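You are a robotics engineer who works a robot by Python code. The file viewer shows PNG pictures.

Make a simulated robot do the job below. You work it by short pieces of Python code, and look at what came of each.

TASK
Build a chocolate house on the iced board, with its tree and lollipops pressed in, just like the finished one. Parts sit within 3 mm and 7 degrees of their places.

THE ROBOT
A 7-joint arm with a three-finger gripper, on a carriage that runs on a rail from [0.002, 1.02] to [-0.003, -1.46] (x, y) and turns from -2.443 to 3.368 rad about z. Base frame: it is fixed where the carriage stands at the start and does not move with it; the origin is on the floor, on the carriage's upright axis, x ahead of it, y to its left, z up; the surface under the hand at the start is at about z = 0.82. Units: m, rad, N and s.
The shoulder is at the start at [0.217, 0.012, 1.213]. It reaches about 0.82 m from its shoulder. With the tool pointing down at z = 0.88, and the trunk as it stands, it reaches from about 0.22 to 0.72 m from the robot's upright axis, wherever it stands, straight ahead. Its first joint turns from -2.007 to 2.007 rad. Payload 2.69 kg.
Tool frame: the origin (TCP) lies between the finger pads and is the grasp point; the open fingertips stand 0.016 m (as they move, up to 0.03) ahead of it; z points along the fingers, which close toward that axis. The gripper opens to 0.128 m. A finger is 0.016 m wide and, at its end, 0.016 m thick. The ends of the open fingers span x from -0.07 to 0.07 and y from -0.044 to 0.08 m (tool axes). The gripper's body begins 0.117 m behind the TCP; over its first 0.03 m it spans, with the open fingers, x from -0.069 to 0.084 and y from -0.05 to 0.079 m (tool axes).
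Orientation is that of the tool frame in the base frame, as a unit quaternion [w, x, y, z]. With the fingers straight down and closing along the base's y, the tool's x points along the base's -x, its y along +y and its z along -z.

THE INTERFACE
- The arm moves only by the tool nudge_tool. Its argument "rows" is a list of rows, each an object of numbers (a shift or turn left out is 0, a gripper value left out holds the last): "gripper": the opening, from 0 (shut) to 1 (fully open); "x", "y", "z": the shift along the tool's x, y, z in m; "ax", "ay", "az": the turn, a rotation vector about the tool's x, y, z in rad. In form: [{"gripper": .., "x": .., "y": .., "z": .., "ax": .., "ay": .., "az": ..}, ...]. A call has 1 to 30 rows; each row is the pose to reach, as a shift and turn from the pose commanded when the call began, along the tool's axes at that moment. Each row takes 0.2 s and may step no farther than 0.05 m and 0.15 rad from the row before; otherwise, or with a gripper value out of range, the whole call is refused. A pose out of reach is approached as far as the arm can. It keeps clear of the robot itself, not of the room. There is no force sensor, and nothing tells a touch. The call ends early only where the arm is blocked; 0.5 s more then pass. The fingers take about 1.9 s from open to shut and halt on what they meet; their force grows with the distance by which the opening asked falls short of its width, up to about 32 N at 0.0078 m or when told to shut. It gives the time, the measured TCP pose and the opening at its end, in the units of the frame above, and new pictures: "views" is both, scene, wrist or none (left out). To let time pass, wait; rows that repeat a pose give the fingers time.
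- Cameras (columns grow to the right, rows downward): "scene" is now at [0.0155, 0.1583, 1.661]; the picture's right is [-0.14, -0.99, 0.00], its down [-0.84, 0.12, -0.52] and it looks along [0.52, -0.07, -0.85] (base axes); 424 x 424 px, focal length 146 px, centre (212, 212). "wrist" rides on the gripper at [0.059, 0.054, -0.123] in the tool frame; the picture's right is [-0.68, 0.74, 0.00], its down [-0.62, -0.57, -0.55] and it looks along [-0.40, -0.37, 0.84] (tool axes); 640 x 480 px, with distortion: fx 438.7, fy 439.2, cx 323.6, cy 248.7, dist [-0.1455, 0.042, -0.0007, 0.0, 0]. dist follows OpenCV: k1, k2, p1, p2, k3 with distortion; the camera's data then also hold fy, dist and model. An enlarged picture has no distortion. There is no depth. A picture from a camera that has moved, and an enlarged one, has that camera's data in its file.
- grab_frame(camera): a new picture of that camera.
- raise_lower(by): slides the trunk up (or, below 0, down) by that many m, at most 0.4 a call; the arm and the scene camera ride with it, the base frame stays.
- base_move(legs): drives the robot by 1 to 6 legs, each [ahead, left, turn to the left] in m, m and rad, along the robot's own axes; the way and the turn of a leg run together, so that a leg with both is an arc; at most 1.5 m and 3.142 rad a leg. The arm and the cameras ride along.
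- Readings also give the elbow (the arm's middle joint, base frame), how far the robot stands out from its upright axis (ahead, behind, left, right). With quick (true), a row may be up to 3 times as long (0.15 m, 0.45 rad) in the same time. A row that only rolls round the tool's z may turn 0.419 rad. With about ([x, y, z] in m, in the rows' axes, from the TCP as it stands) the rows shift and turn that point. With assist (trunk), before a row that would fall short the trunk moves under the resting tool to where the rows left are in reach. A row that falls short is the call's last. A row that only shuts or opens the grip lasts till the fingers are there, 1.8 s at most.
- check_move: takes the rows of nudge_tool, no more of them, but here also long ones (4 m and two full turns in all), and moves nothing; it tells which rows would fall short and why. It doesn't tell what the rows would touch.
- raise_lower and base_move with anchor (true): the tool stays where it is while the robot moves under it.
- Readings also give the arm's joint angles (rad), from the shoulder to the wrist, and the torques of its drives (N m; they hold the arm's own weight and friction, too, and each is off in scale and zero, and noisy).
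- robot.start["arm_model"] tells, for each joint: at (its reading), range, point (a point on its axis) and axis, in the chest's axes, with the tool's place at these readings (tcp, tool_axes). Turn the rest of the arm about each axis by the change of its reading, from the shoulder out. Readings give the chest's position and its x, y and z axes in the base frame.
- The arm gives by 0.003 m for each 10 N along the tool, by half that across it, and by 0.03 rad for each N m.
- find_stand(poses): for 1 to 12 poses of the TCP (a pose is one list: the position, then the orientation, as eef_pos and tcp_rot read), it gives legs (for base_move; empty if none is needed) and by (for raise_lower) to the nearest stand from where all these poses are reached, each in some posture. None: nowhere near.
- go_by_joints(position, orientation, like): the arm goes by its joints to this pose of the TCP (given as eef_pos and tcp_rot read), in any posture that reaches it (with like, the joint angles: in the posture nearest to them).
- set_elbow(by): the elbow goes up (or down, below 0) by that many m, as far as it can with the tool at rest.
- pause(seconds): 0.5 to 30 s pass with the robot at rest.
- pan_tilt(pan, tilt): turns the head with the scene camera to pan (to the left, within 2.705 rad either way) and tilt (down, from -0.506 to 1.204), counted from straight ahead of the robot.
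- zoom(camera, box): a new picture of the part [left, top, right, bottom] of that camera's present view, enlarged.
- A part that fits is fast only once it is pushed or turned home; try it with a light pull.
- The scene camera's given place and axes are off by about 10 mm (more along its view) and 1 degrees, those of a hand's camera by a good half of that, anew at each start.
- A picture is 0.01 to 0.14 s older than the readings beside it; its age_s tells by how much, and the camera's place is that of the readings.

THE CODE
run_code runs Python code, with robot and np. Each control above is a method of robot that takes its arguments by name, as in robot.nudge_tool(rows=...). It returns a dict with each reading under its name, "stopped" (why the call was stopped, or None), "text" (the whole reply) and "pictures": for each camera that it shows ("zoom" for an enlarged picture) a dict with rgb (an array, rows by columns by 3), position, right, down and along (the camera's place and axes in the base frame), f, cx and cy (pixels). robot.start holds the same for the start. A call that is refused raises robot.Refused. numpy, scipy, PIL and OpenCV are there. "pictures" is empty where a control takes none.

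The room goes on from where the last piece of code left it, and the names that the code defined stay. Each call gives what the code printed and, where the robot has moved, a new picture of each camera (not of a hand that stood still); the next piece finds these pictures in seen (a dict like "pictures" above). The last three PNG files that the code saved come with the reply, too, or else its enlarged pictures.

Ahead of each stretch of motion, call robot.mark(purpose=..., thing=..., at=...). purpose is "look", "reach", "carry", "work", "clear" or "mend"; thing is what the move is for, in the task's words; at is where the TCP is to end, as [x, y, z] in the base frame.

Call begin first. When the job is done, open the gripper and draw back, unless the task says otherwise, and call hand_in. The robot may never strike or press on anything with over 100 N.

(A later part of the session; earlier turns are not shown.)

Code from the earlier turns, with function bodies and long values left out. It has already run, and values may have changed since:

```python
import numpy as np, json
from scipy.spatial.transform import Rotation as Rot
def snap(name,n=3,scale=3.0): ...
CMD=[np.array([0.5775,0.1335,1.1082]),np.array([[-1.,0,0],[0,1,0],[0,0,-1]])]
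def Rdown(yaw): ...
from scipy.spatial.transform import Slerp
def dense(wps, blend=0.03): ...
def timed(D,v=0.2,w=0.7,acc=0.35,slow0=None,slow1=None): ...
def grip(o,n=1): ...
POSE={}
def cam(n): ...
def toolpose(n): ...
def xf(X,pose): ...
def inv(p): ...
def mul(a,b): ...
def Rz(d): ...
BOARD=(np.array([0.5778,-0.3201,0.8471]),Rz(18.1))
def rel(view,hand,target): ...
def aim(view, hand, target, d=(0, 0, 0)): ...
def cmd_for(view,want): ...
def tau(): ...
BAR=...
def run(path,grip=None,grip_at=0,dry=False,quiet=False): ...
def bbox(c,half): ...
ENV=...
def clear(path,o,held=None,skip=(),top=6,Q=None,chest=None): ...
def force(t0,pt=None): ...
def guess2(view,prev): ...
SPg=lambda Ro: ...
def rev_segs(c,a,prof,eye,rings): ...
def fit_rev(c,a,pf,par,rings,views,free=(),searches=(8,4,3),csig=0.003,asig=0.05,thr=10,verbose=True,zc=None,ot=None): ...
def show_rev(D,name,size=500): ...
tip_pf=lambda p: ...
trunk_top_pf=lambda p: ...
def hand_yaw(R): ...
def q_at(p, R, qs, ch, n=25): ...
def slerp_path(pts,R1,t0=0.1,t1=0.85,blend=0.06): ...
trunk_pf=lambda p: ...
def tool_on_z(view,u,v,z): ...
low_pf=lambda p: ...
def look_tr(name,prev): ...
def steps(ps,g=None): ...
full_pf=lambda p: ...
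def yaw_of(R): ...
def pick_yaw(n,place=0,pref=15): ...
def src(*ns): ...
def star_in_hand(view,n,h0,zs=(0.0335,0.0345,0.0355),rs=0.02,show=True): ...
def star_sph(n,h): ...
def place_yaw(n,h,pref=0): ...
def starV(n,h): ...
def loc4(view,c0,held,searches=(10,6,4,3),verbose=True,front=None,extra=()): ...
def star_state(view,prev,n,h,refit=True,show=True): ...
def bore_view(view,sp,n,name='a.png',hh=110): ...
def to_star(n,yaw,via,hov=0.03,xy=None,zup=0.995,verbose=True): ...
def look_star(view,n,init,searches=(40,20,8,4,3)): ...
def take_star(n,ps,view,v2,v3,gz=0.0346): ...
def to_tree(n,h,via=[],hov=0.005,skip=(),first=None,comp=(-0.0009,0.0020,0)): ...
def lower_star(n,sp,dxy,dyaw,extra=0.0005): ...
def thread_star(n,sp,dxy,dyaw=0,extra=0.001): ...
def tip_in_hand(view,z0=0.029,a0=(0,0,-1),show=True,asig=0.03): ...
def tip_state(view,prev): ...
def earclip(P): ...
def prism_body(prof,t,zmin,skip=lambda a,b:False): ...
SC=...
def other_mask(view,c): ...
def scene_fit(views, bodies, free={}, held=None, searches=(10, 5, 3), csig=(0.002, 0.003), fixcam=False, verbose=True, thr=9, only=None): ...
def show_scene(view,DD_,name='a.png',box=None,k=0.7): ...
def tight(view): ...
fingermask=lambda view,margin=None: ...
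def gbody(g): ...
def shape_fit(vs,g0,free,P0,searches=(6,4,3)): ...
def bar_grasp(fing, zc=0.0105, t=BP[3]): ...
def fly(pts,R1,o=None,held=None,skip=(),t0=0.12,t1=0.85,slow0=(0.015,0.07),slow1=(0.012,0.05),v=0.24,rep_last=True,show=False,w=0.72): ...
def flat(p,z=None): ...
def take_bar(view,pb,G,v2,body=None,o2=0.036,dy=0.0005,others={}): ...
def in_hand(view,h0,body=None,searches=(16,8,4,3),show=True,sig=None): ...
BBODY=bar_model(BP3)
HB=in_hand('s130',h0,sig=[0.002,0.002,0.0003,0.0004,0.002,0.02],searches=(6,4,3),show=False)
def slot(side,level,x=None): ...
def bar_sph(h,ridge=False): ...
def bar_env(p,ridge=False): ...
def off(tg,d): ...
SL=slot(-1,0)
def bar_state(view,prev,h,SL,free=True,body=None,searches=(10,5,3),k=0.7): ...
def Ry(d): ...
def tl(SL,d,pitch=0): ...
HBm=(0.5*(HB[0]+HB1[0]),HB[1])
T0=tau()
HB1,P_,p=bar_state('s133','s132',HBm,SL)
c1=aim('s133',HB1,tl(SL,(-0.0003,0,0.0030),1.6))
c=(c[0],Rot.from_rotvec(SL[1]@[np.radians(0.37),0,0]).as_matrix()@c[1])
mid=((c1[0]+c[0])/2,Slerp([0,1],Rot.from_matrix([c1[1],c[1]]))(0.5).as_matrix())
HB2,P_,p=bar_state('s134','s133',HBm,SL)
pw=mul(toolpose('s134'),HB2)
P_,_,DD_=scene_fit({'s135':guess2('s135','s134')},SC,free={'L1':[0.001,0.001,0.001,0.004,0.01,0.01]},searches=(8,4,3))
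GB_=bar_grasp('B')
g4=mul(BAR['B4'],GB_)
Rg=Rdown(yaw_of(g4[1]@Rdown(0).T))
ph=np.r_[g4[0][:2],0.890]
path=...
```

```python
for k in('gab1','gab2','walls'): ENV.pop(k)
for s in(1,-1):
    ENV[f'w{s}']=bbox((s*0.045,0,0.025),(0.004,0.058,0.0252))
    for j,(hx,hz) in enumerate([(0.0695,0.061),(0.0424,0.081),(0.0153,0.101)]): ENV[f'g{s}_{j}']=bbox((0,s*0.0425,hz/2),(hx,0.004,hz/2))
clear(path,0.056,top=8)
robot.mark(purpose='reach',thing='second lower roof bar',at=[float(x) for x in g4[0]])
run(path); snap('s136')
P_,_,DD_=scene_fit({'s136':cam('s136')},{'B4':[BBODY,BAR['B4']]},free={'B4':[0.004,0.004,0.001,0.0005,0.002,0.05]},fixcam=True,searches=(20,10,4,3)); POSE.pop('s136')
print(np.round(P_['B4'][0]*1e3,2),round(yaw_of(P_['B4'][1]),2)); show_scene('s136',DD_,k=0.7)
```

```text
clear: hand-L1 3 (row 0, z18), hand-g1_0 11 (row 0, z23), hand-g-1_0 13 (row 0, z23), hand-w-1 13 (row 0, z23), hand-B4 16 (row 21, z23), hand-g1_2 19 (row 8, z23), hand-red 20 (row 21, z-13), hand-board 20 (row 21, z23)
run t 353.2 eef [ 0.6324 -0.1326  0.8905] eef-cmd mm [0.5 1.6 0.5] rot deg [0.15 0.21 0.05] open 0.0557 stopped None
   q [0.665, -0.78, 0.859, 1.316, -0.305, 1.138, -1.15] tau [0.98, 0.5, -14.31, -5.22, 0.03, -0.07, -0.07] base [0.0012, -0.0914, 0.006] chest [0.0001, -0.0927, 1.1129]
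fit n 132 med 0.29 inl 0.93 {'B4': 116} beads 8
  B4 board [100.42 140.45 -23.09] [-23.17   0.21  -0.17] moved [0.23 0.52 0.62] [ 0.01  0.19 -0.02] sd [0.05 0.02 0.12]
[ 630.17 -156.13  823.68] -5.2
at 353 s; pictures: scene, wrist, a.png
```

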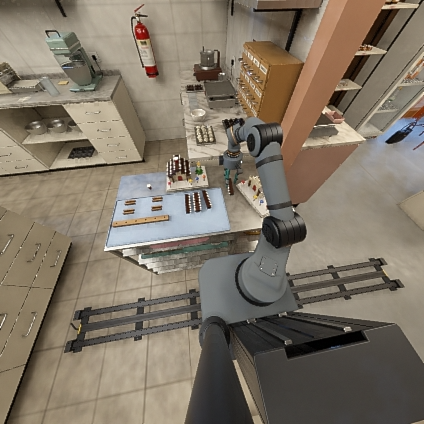

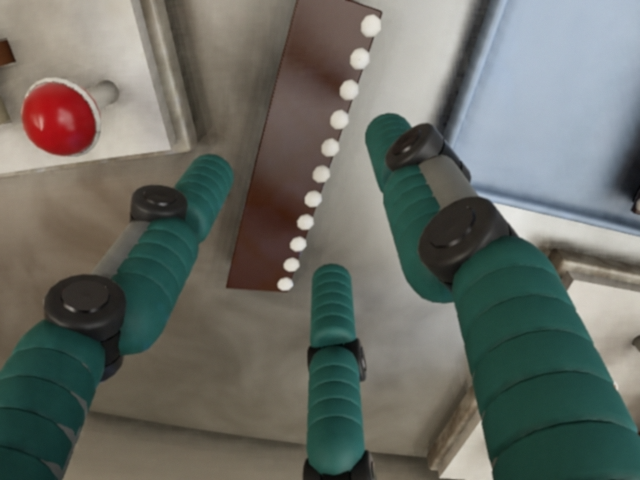

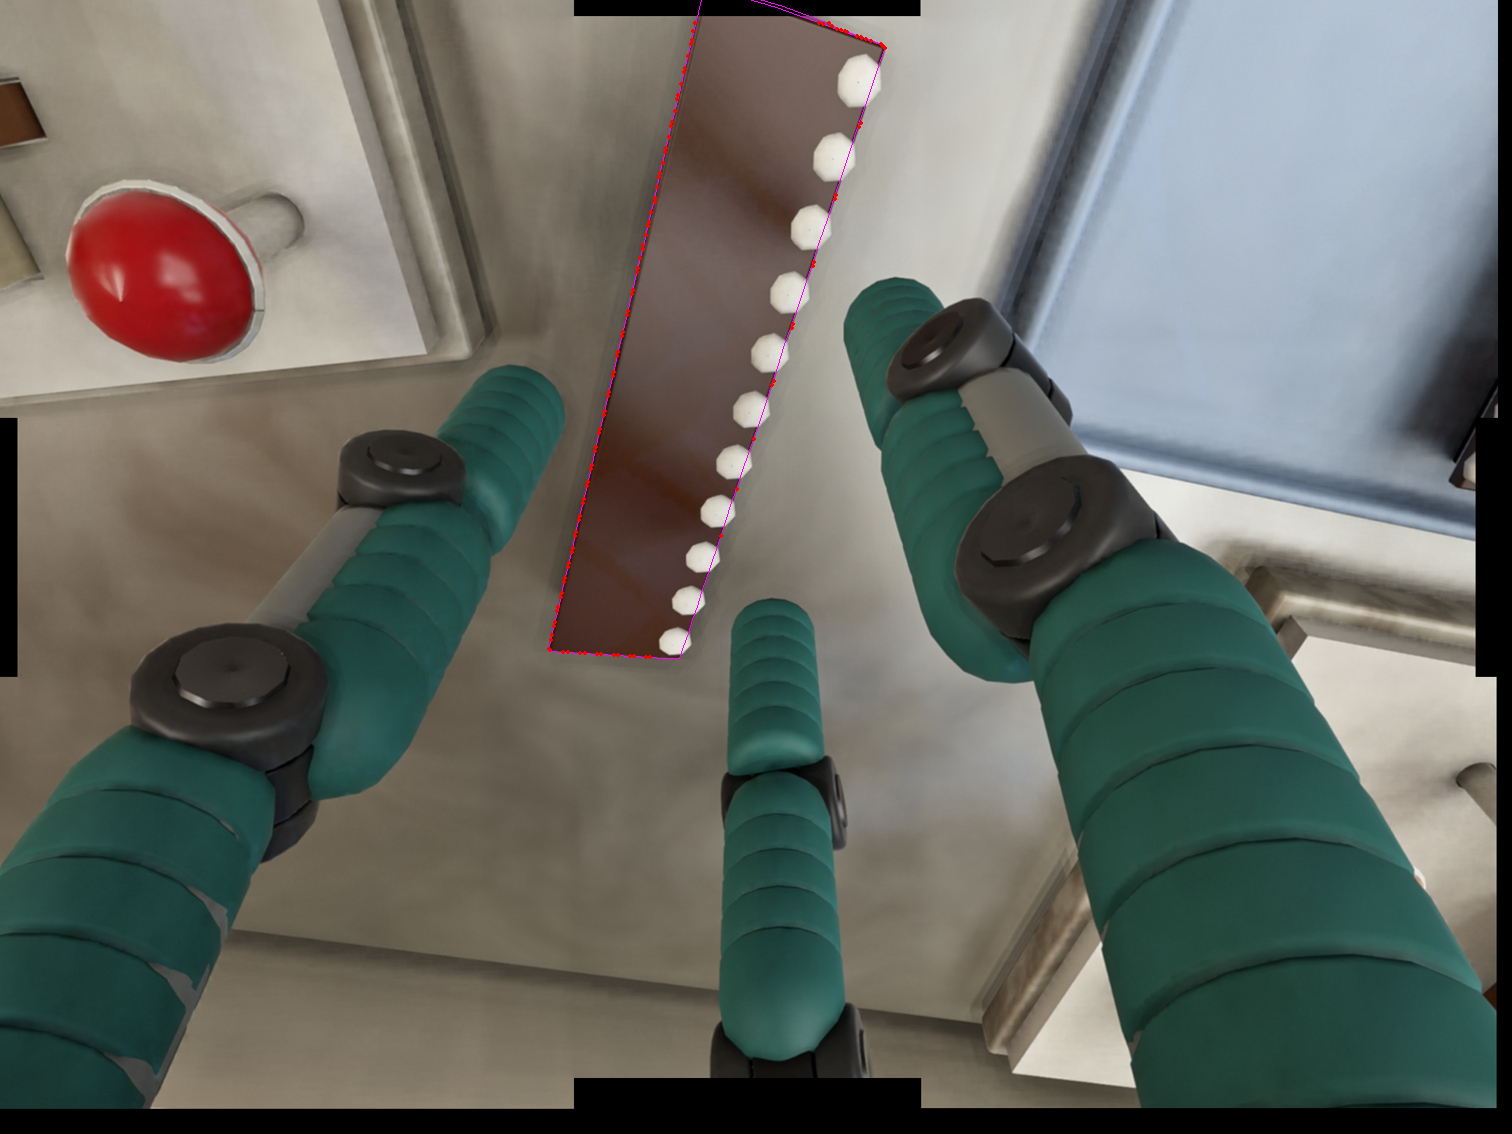

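```python
def take_bar(view,pb,G,v2,v3,body=None,o2=0.0375,dy=0.0003,others={}):
    body=body or BBODY; want=mul(pb,(G[0]+[0,dy,0],G[1])); c=cmd_for(view,want); t0=tau()
    mid=(CMD[0]*[0.1,0.1,0.68]+c[0]*[0.9,0.9,0.32],c[1])
    path=timed(dense([(CMD[0],CMD[1]),mid,c],0.006),v=0.06,slow1=(0.005,0.02)); path+=[path[-1]]
    run(path); f=force(t0); print(f); snap(v2)
    P_,_,DD_=scene_fit({v2:cam(v2)},{'b':[body,pb],**others},free={'b':[0.002,0.002,0.001,0.0003,0.002,0.02]},fixcam=True,searches=(12,6,3),verbose=False); POSE.pop(v2)
    e=mul(inv(P_['b']),toolpose(v2)); print('tool in bar',np.round(e[0]*1e3,2),'wanted',np.round(G[0]*1e3,2),'deg',np.degrees(Rot.from_matrix(e[1]@G[1].T).as_rotvec()).round(2))
    if np.abs(e[0]-G[0]).max()>0.002 or f[2]>4: print('not closing'); show_scene(v2,DD_,k=0.6); return inv(e)
    t0=tau(); grip(o2); print(force(t0)); snap(v3); h0=inv((np.r_[e[0][0],G[0][1],e[0][2]],G[1]))
    h=in_hand(v3,h0,body=body,sig=[0.001,0.001,0.0005,0.001,0.004,0.02],searches=(10,5,3)); e=inv(h); print('tool in bar',np.round(e[0]*1e3,2),np.degrees(Rot.from_matrix(e[1]@G[1].T).as_rotvec()).round(2)); return h
HB=take_bar('s136',flat(P_['B4'],0.8234),GB_,'s137','s138')
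```

```text
run t 354.6 eef [ 0.6332 -0.1332  0.8561] eef-cmd mm [1.4 1.4 0.4] rot deg [0.29 0.01 0.22] open 0.0557 stopped None
   q [0.681, -0.799, 0.925, 1.337, -0.272, 1.025, -1.112] tau [0.02, 0.56, -14.71, -5.22, -0.06, 0.05, -0.01] base [0.0011, -0.0914, 0.006] chest [0.0001, -0.0927, 1.1129]
[ 0.4 -0.1 -1. ]
tool in bar [ 0.6  22.27 33.14] wanted [ 0.  22.4 33.1] deg [ 0.15 -0.44  0.14]
grip t 355.7 eef [ 0.6333 -0.1332  0.8561] eef-cmd mm [1.5 1.4 0.4] rot deg [0.29 0.01 0.22] open 0.044 stopped None
   q [0.681, -0.799, 0.925, 1.337, -0.274, 1.025, -1.11] tau [0.34, 0.12, -14.79, -4.88, 0.07, 0.01, -0.05] base [0.0011, -0.0914, 0.006] chest [0.0002, -0.0927, 1.1129]
[ 0.4 -0.5 -0.2]
fit n 131 med 0.26 inl 0.94 {'held': 125} beads 3
  held in tool [ 19.85 -10.37  32.97] moved [-0.34  0.03  0.17] [0.03 0.57 0.05] sd [0.04 0.02 0.12] [0.06 0.1  0.02]
tool in bar [ 0.64 22.39 32.96] [-0.03 -0.57 -0.05]
at 356 s; pictures: scene, wrist, a.png
```

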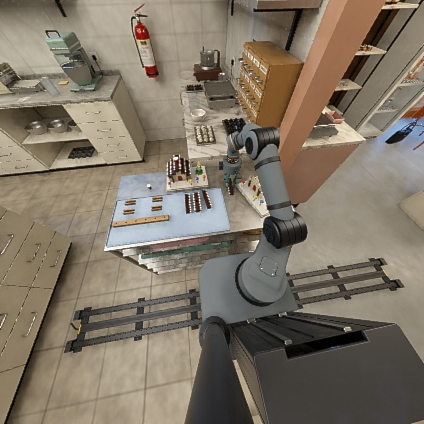

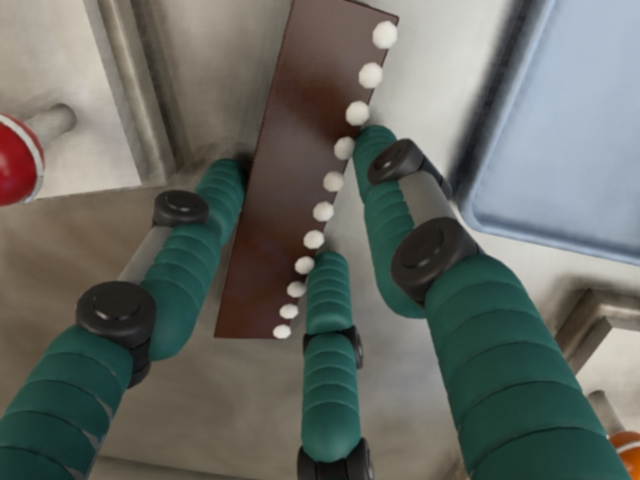

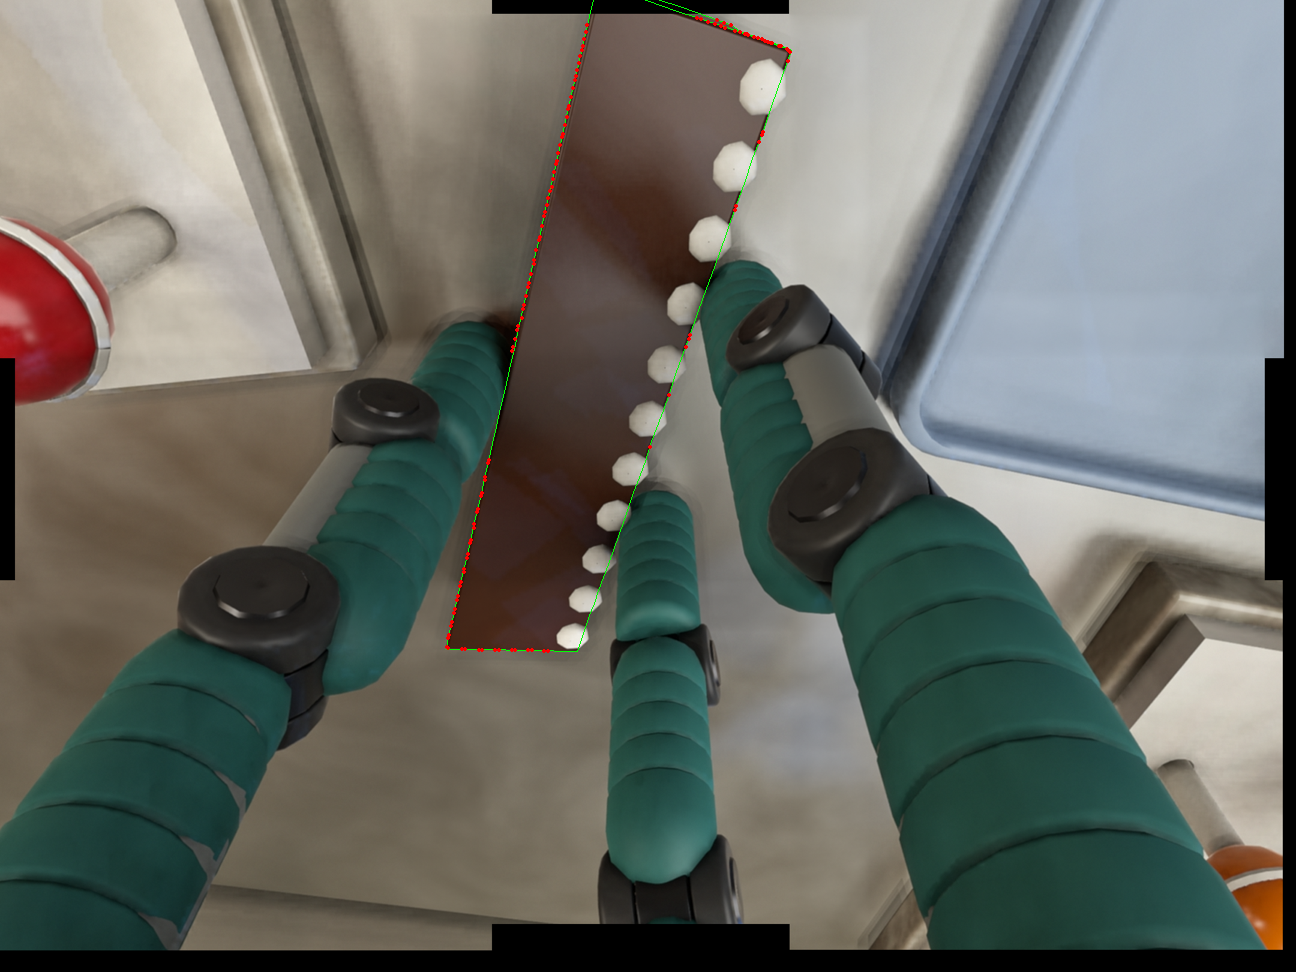

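```python
ENV.pop('B4',None)
def slot(side,level,x=None):
    y0=[0.0437,0.0167][level] if x is None else x; z=[0.0526,0.0727][level]
    return mul(BOARD,(np.array([side*y0,0,z]),Rz(-90*side)))
SL=slot(1,0); hv=mul(off(SL,(0,0.003,0.0115)),inv(HB)); hv2=mul(off(SL,(0,0.009,0.05)),inv(HB)); comp=np.array([-0.0015,0.0003,0])
path=fly([(*np.r_[CMD[0][:2],0.975],0.05),(*np.r_[hv2[0][:2]+comp[:2],0.99],0.035),hv[0]+comp],hv[1],held=bar_sph(HB),t0=0.2,t1=0.75,slow0=(0.012,0.05),slow1=(0.012,0.035),show=True,v=0.18)
```

```text
17 rows; every row is in reach | my ik err 0.0 end q [ 0.67 -0.44  0.86  1.08 -0.42  1.42 -0.42] min|q6| 1.04 margin 0.96 max step [0.02 0.07 0.06 0.08 0.03 0.1  0.1 ]
  clear: held-g1_1 3 (row 15, z27), held-g-1_1 3 (row 15, z28), held-g1_0 3 (row 15, z27), held-g-1_0 3 (row 15, z28), held-table 6 (row 0, z28), hand-table 9 (row 0, z23), held-w1 14 (row 15, z27), hand-g1_0 15 (row 15, z23)
[[632, -135, 863], [632, -135, 875], [632, -135, 902], [632, -135, 933], [632, -141, 954], [634, -152, 968], [635, -167, 976], [637, -184, 980], [638, -201, 981], [640, -219, 983], [642, -241, 985], [645, -271, 987], [646, -298, 973], [644, -299, 956], [643, -299, 949], [642, -300, 944], [642, -300, 944]]
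at 356 s; pictures: scene, wrist
```

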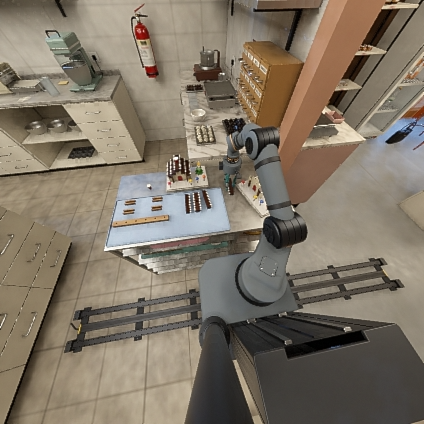

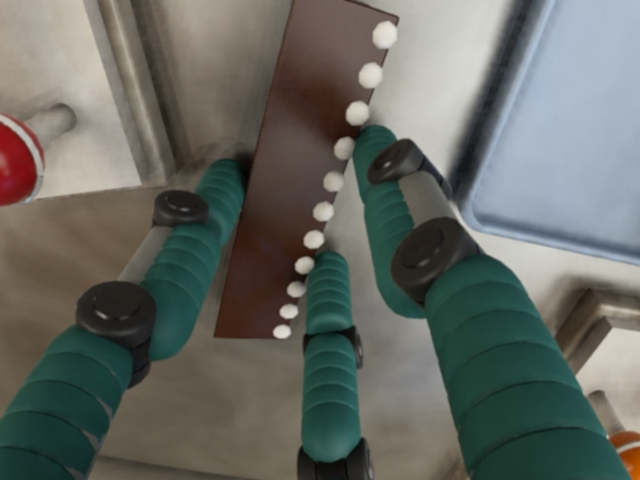

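```python
robot.mark(purpose='carry',thing='second lower roof bar',at=[float(x) for x in mul(SL,inv(HB))[0]])
run(path); snap('s139')
def bar_state(view,prev,h,SL,free=True,body=None,searches=(10,5,3),k=0.7,hs=(0.0006,0.0006,0.0003,0.001,0.004,0.01)):
    fr={'G1':[0.0003,0.0005,0.0001,0.004,0.002,0.004],'G2':[0.0003,0.0005,0.0001,0.004,0.002,0.004]} if free else {}
    c0=guess2(view,prev) if prev else cam(view)
    if searches[0]>12: scene_fit({view:c0},SC,held=[body or BBODY,h,[1e-5]*6],searches=searches[:2],verbose=False); c0=cam(view); searches=searches[2:]
    P_,h1,DD_=scene_fit({view:c0},SC,free=fr,held=[body or BBODY,h,list(hs)],searches=searches); show_scene(view,DD_,k=k)
    p=rel(view,h1,SL); pw=mul(toolpose(view),h1)
    for g in('G1','G2'):
        s=mul(inv(P_[g]),SL)[0]; pts=[xf([s[0]+(np.sign(s[0]) if body is None else 1)*dx,0,s[2]+0.0032],P_[g]) for dx in((0,0.021) if body is None else (-0.011,0.011))]
        print(' ',g,'step centre line in the bar',np.round(xf(np.array(pts),inv(pw))*1e3,2).tolist())
    return h1,P_,p
HB1,P_,p=bar_state('s139',None,HB,SL,searches=(22,12,6,3))
```

```text
run t 359.5 eef [ 0.6439 -0.2997  0.9447] eef-cmd mm [1.5 0.  0.9] rot deg [-0.13  0.22  0.38] open 0.0434 stopped None
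   q [0.661, -0.426, 0.866, 1.063, -0.422, 1.435, -0.436] tau [0.33, 0.25, -14.79, -5.36, 0.06, -0.05, -0.03] base [0.0011, -0.0914, 0.006] chest [-0.0003, -0.0916, 1.1138]
fit n 484 med 0.38 inl 0.84 {'outline': 18, 'W1': 12, 'W2': 30, 'G1': 163, 'G2': 84, 'L1': 69, 'held': 108} beads 0
  s139 -cmd [ 1.88 -0.26  0.72] -readings [ 0.84 -0.36  0.33] deg [0.15 0.18 0.6 ] sd [0.06 0.21 0.08]
  G1 board [-0.19 42.83 -9.52] [-0.14  0.04  0.44] moved [-0.05  0.28 -0.13] [ 0.4  -0.11 -0.03] sd [0.09 0.24 0.08]
  G2 board [  0.07 -42.59  -9.43] [179.97  -0.16  -0.06] moved [-0.2   0.03 -0.02] [-0.1  -0.05 -0.04] sd [0.12 0.25 0.09]
  held in tool [ 19.85 -10.36  32.95] moved [-0.01 -0.    0.01] [ 0.02 -0.   -0.05] sd [0.04 0.02 0.11] [0.06 0.09 0.02]
part vs target mm [ 0.19  3.29 12.28] deg xyz [-0.11  0.2   0.56]
  G1 step centre line in the bar [[-42.41, -2.76, -8.92], [-42.15, 18.24, -8.89]]
  G2 step centre line in the bar [[42.49, -3.7, -8.99], [42.7, 17.3, -9.01]]
at 360 s; pictures: scene, wrist, a.png
```

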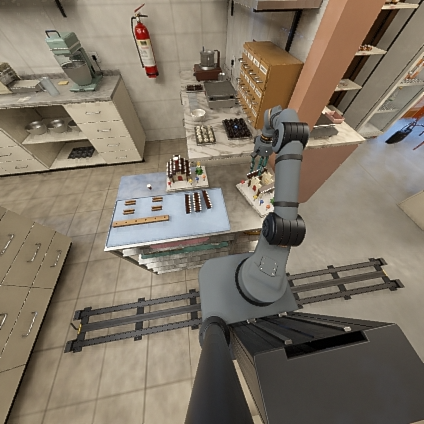

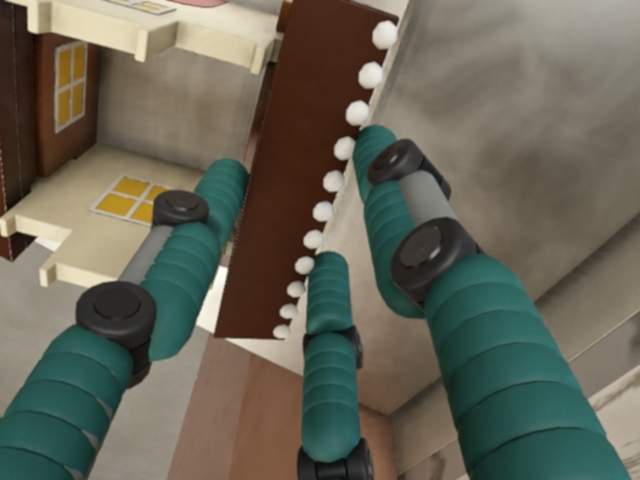

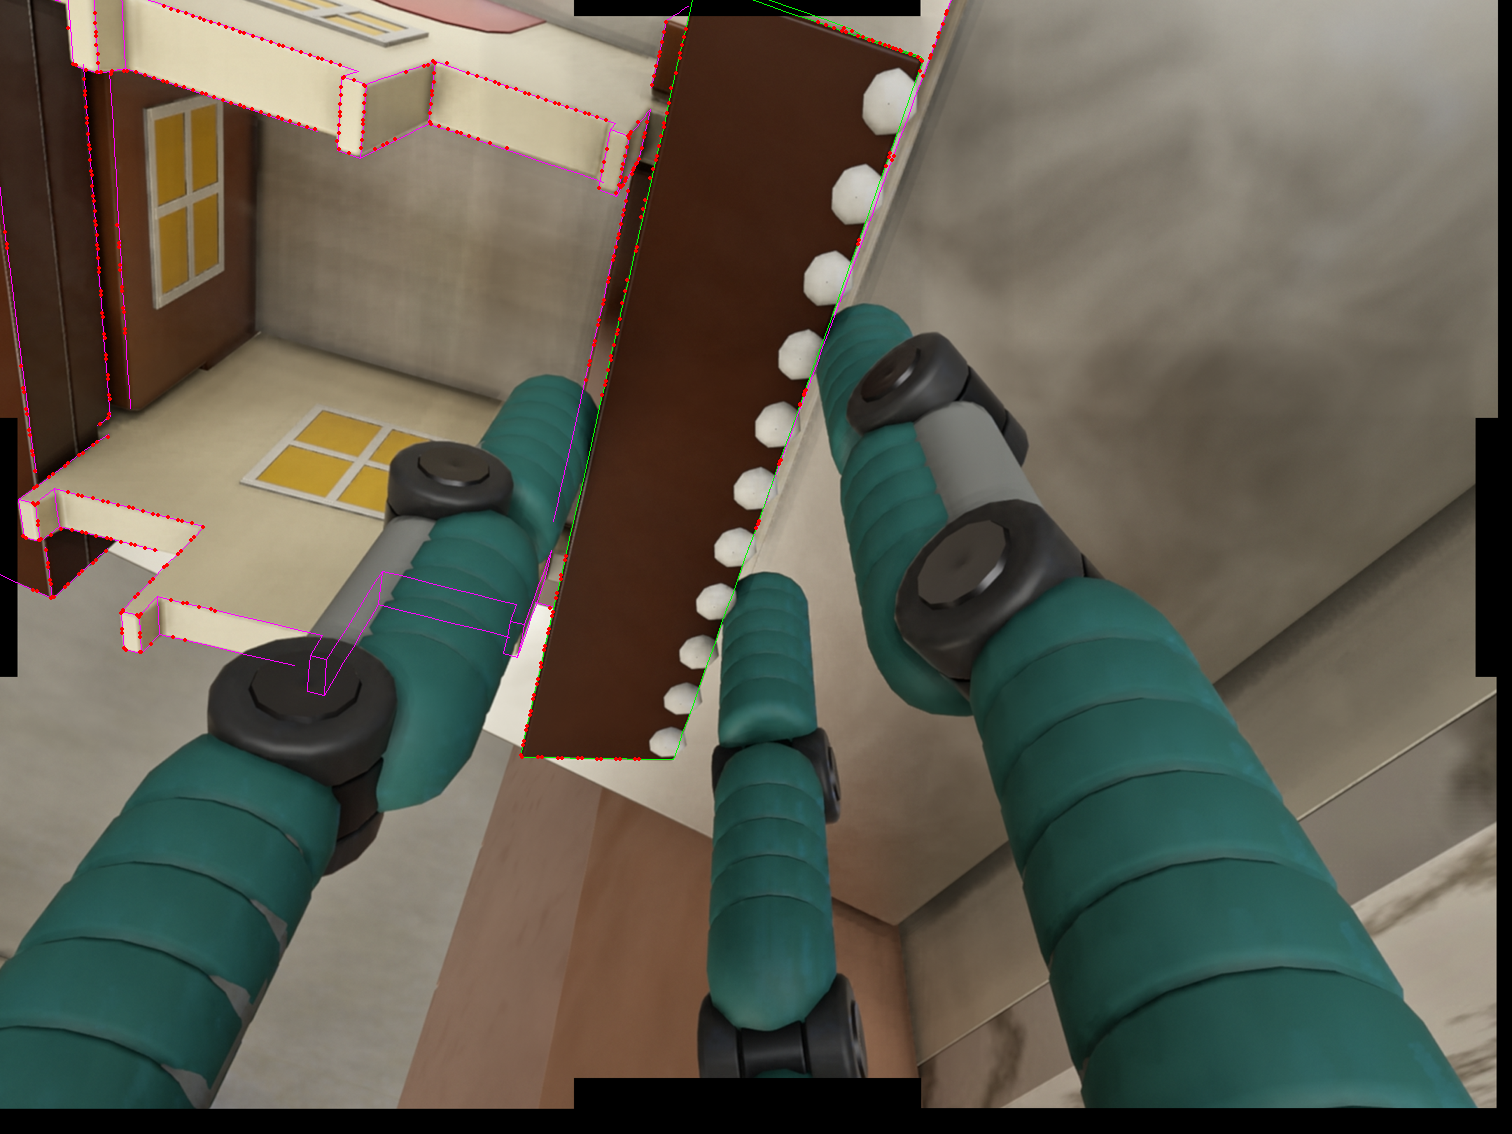

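```python
c=aim('s139',HB1,tl(SL,(-0.0001,0,0.0028),-2.2)); c1=aim('s139',HB1,tl(SL,(-0.0001,0.0002,0.0078),-1.6)); T0=tau()
path=timed(dense([(CMD[0],CMD[1]),c1,c],0.002),v=0.014,w=0.09); path+=[path[-1]]; print(len(path))
run(path); print(force(T0)); snap('s140')
HB2,P_,p=bar_state('s140','s139',HB1,SL)
```

```text
5
run t 360.8 eef [ 0.6405 -0.2998  0.9342] eef-cmd mm [ 1.8 -0.4 -0.2] rot deg [-0.05  0.15  0.24] open 0.0434 stopped None
   q [0.688, -0.478, 0.841, 1.159, -0.421, 1.319, -0.337] tau [1.04, -0.36, -15.38, -5.52, 0.01, -0.18, 0.0] base [0.0011, -0.0914, 0.006] chest [-0.0005, -0.0917, 1.1138]
[-0.2 -0.3 -1. ]
fit n 560 med 0.41 inl 0.78 {'outline': 54, 'W1': 5, 'W2': 32, 'G1': 206, 'G2': 108, 'L1': 54, 'held': 101} beads 0
  s140 -cmd [ 2.08 -0.64  0.36] -readings [ 0.54 -0.5   0.1 ] deg [0.2  0.25 0.34] sd [0.05 0.13 0.04]
  G1 board [ 0.16 42.63 -9.31] [-0.17  0.08  0.48] moved [0.3  0.08 0.08] [ 0.45 -0.06 -0.06] sd [0.11 0.18 0.08]
  G2 board [ -0.09 -42.59  -9.43] [179.92  -0.17  -0.24] moved [-0.03  0.02 -0.01] [-0.27 -0.06 -0.09] sd [0.11 0.24 0.08]
  held in tool [ 19.88 -10.34  32.86] moved [-0.03 -0.01  0.09] [0.02 0.08 0.01] sd [0.04 0.03 0.12] [0.06 0.1  0.02]
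part vs target mm [0.15 0.05 2.54] deg xyz [-0.02 -2.06 -0.25]
  G1 step centre line in the bar [[-42.04, -0.1, 2.53], [-42.07, 20.9, 2.5]]
  G2 step centre line in the bar [[42.75, 0.09, -1.06], [42.69, 21.09, -1.11]]
at 361 s; pictures: scene, wrist, a.png
```

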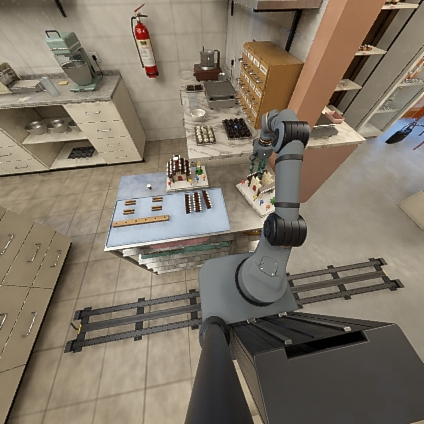

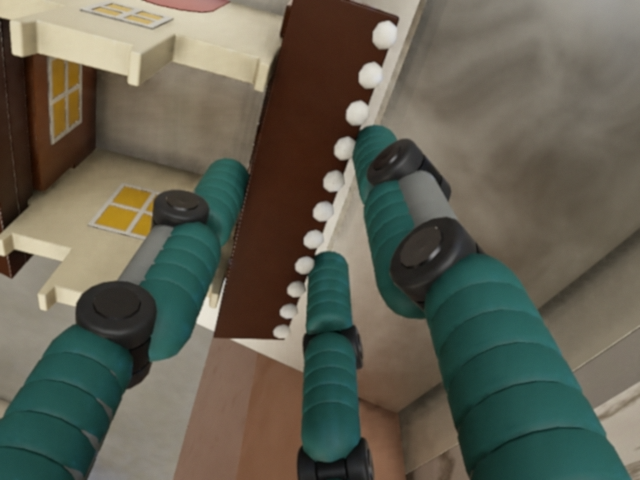

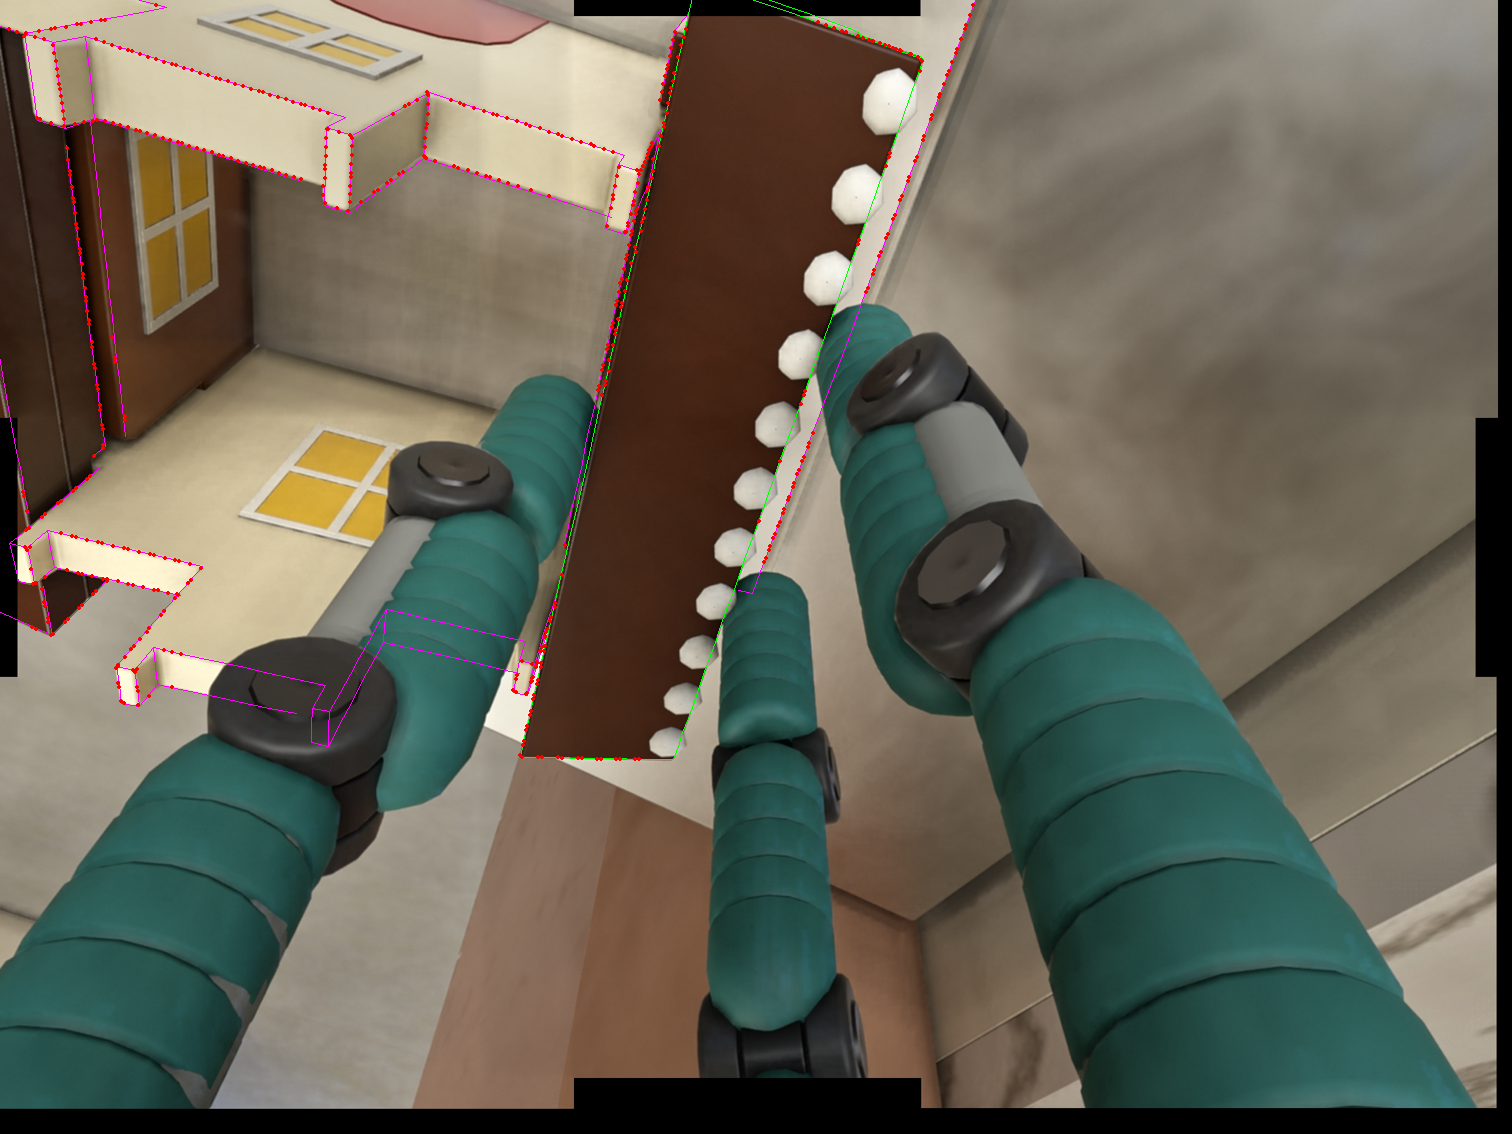

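```python
def seat(view,h,SL,x1,x2,z1,pitch1,zend=-0.0005):
    c1=aim(view,h,tl(SL,(x1,0,z1),pitch1)); c=aim(view,h,tl(SL,(x2,0,zend),0))
    mid=((c1[0]+c[0])/2,Slerp([0,1],Rot.from_matrix([c1[1],c[1]]))(0.5).as_matrix())
    run([c1,mid,c,c]); print(force(T0))
seat('s140',HB2,SL,0.0009,0.0006,0.0020,-1.6); snap('s141')
HB2,P_,p=bar_state('s141','s140',HB1,SL)
```

```text
run t 361.7 eef [ 0.6407 -0.2991  0.9337] eef-cmd mm [1.6 1.7 2.3] rot deg [ 0.1  -0.01  0.22] open 0.0434 stopped None
   q [0.684, -0.454, 0.862, 1.122, -0.394, 1.356, -0.391] tau [0.81, 0.45, -13.5, -4.85, 0.06, -0.02, -0.03] base [0.0011, -0.0914, 0.006] chest [-0.0007, -0.0916, 1.1139]
[0.1 0.3 2.6]
fit n 431 med 0.36 inl 0.85 {'outline': 53, 'W1': 2, 'W2': 30, 'G1': 89, 'G2': 106, 'L1': 45, 'held': 106} beads 0
  s141 -cmd [1.63 0.49 1.52] -readings [ 0.79 -1.7  -1.33] deg [0.31 0.02 0.22] sd [0.06 0.18 0.04]
  G1 board [ 0.23 43.03 -9.3 ] [0.54 0.07 0.52] moved [0.36 0.48 0.09] [ 0.49 -0.07  0.66] sd [0.11 0.31 0.07]
  G2 board [ -0.08 -42.12  -9.52] [-179.97   -0.12    0.69] moved [-0.04 -0.44 -0.1 ] [ 0.66 -0.02  0.01] sd [0.11 0.28 0.08]
  held in tool [ 19.94 -10.3   32.63] moved [-0.1  -0.05  0.32] [0.03 0.27 0.06] sd [0.05 0.03 0.13] [0.06 0.11 0.02]
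part vs target mm [-0.76  0.02  0.8 ] deg xyz [ 0.25  0.23 -0.07]
  G1 step centre line in the bar [[-42.1, -0.45, 2.62], [-42.32, 20.54, 2.5]]
  G2 step centre line in the bar [[42.05, 0.07, 3.07], [42.01, 21.07, 2.94]]
at 362 s; pictures: scene, wrist, a.png
```

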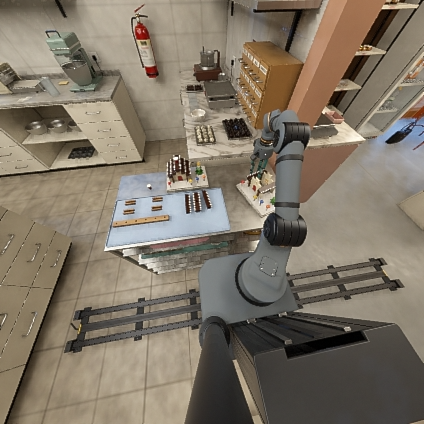

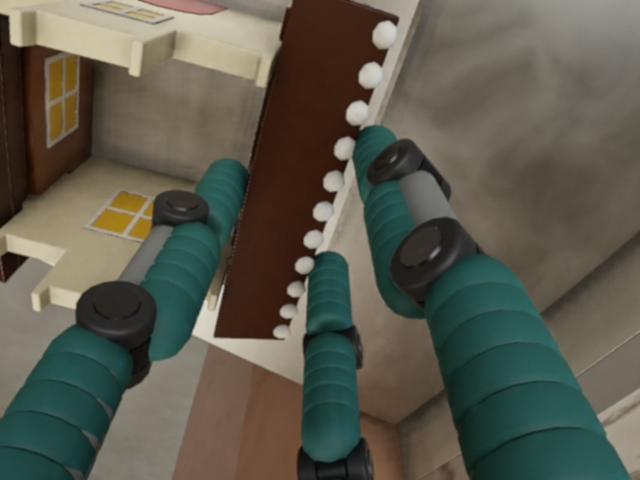

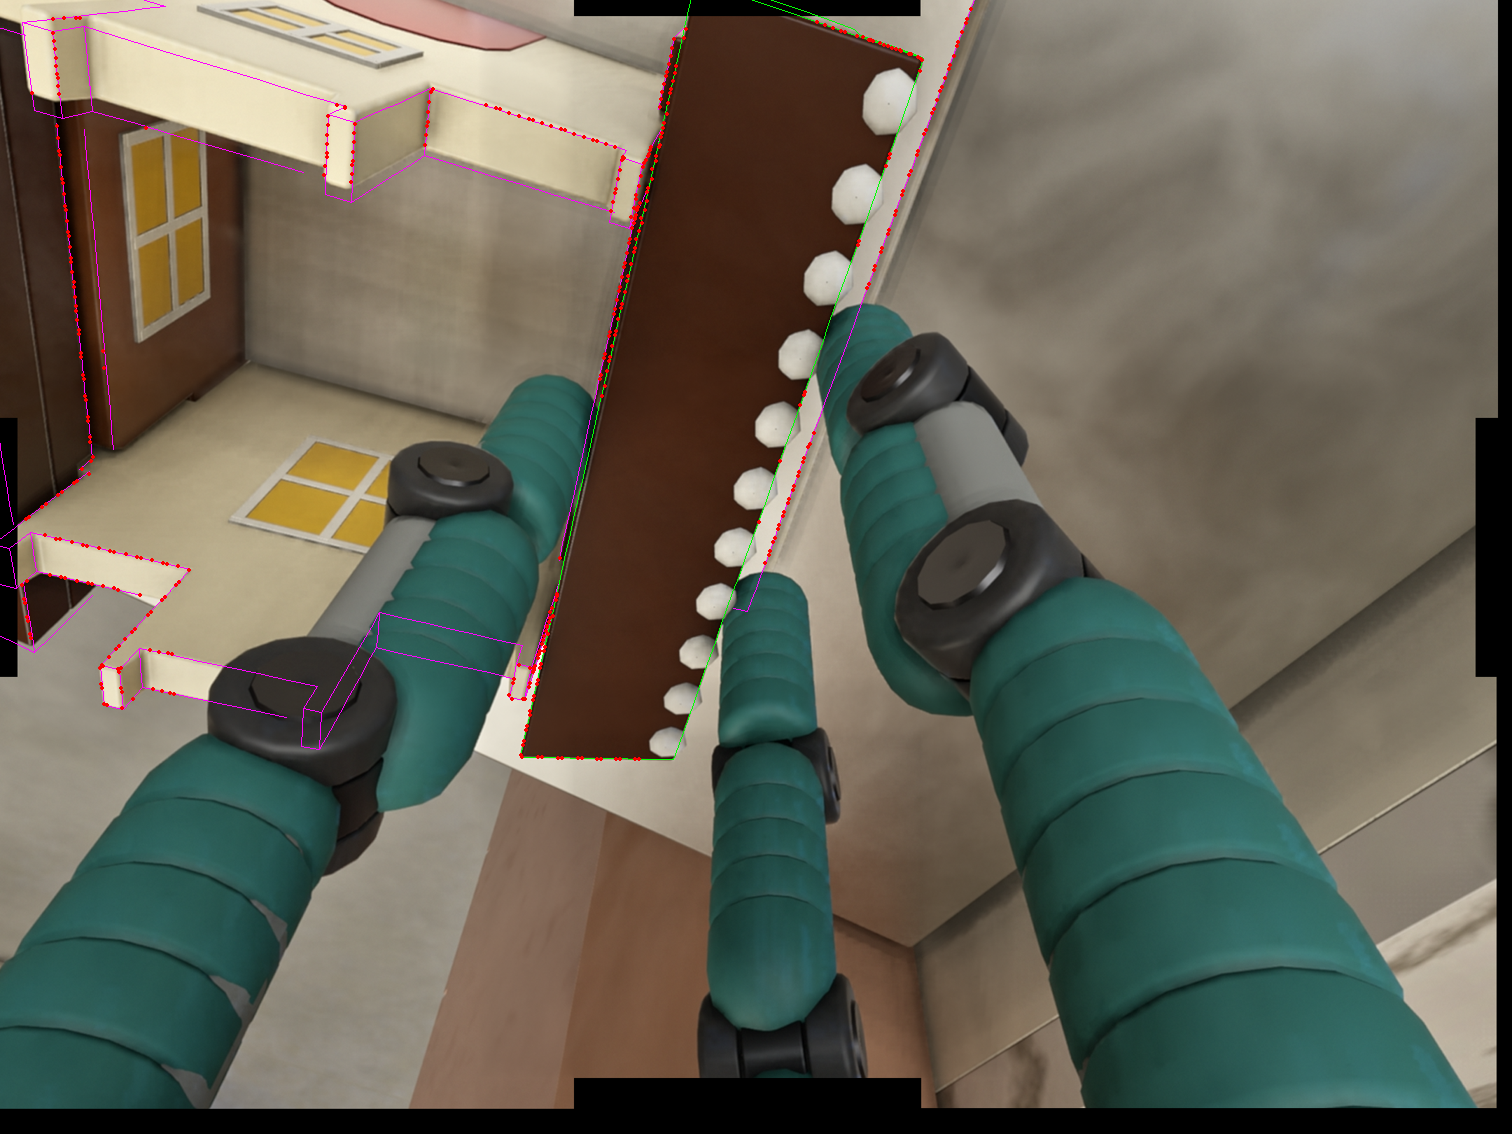

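```python
fr={'G1':[0.0003,0.001,0.0001,0.03,0.002,0.01],'G2':[0.0003,0.001,0.0001,0.03,0.002,0.01],'L1':[0.002,0.001,0.0005,0.004,0.01,0.01]}
P_,h1,DD_=scene_fit({'s141':cam('s141')},SC,free=fr,held=[BBODY,HB1,[0.0006,0.0006,0.0003,0.001,0.004,0.01]],searches=(26,16,8,4,3),csig=(0.001,0.001)); show_scene('s141',DD_,k=0.7)
rel('s141',h1,SL); pw=mul(toolpose('s141'),h1)
for g in('G1','G2'):
    s=mul(inv(P_[g]),SL)[0]; pts=[xf([s[0]+np.sign(s[0])*dx,0,s[2]+0.0032],P_[g]) for dx in(0,0.021)]
    print(' ',g,np.round(xf(np.array(pts),inv(pw))*1e3,2).tolist(),'top',np.round(xf(xf([0,0,0.105],P_[g]),inv(BOARD))*1e3,2))
```

```text
fit n 510 med 0.52 inl 0.81 {'outline': 53, 'W1': 37, 'W2': 20, 'G1': 173, 'G2': 85, 'L1': 55, 'held': 87} beads 0
  s141 -cmd [1.9  0.31 0.49] -readings [ 1.07 -1.89 -2.36] deg [ 0.14 -0.05  0.18] sd [0.19 0.54 0.05]
  G1 board [ 0.28 44.29 -9.79] [-0.79  0.28  0.56] moved [ 0.41  1.74 -0.4 ] [ 0.53  0.13 -0.67] sd [0.11 0.58 0.07]
  G2 board [  0.56 -42.85  -9.58] [179.99  -0.16   1.49] moved [-0.68  0.28 -0.16] [ 1.46 -0.05 -0.02] sd [0.12 0.6  0.08]
  L1 board [-42.87   1.89  52.18] [89.67 -0.01  0.36] moved [ 1.74 -0.73 -0.25] [-0.27  0.2  -0.18] sd [0.67 0.26 0.42]
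  held in tool [ 20.26 -10.88  33.18] moved [ 0.25 -0.61 -0.22] [ 0.01 -0.11  0.57] sd [0.07 0.04 0.21] [0.06 0.17 0.04]
part vs target mm [-0.06 -0.33 -0.78] deg xyz [ 0.24 -0.33  0.4 ]
  G1 [[-42.94, 1.26, 4.65], [-42.51, 22.26, 4.45]] top [ 0.77 43.25 95.21]
  G2 [[41.21, 0.07, 4.82], [41.36, 21.07, 4.67]] top [  0.84 -40.11  95.39]
at 362 s; pictures: a.png
```

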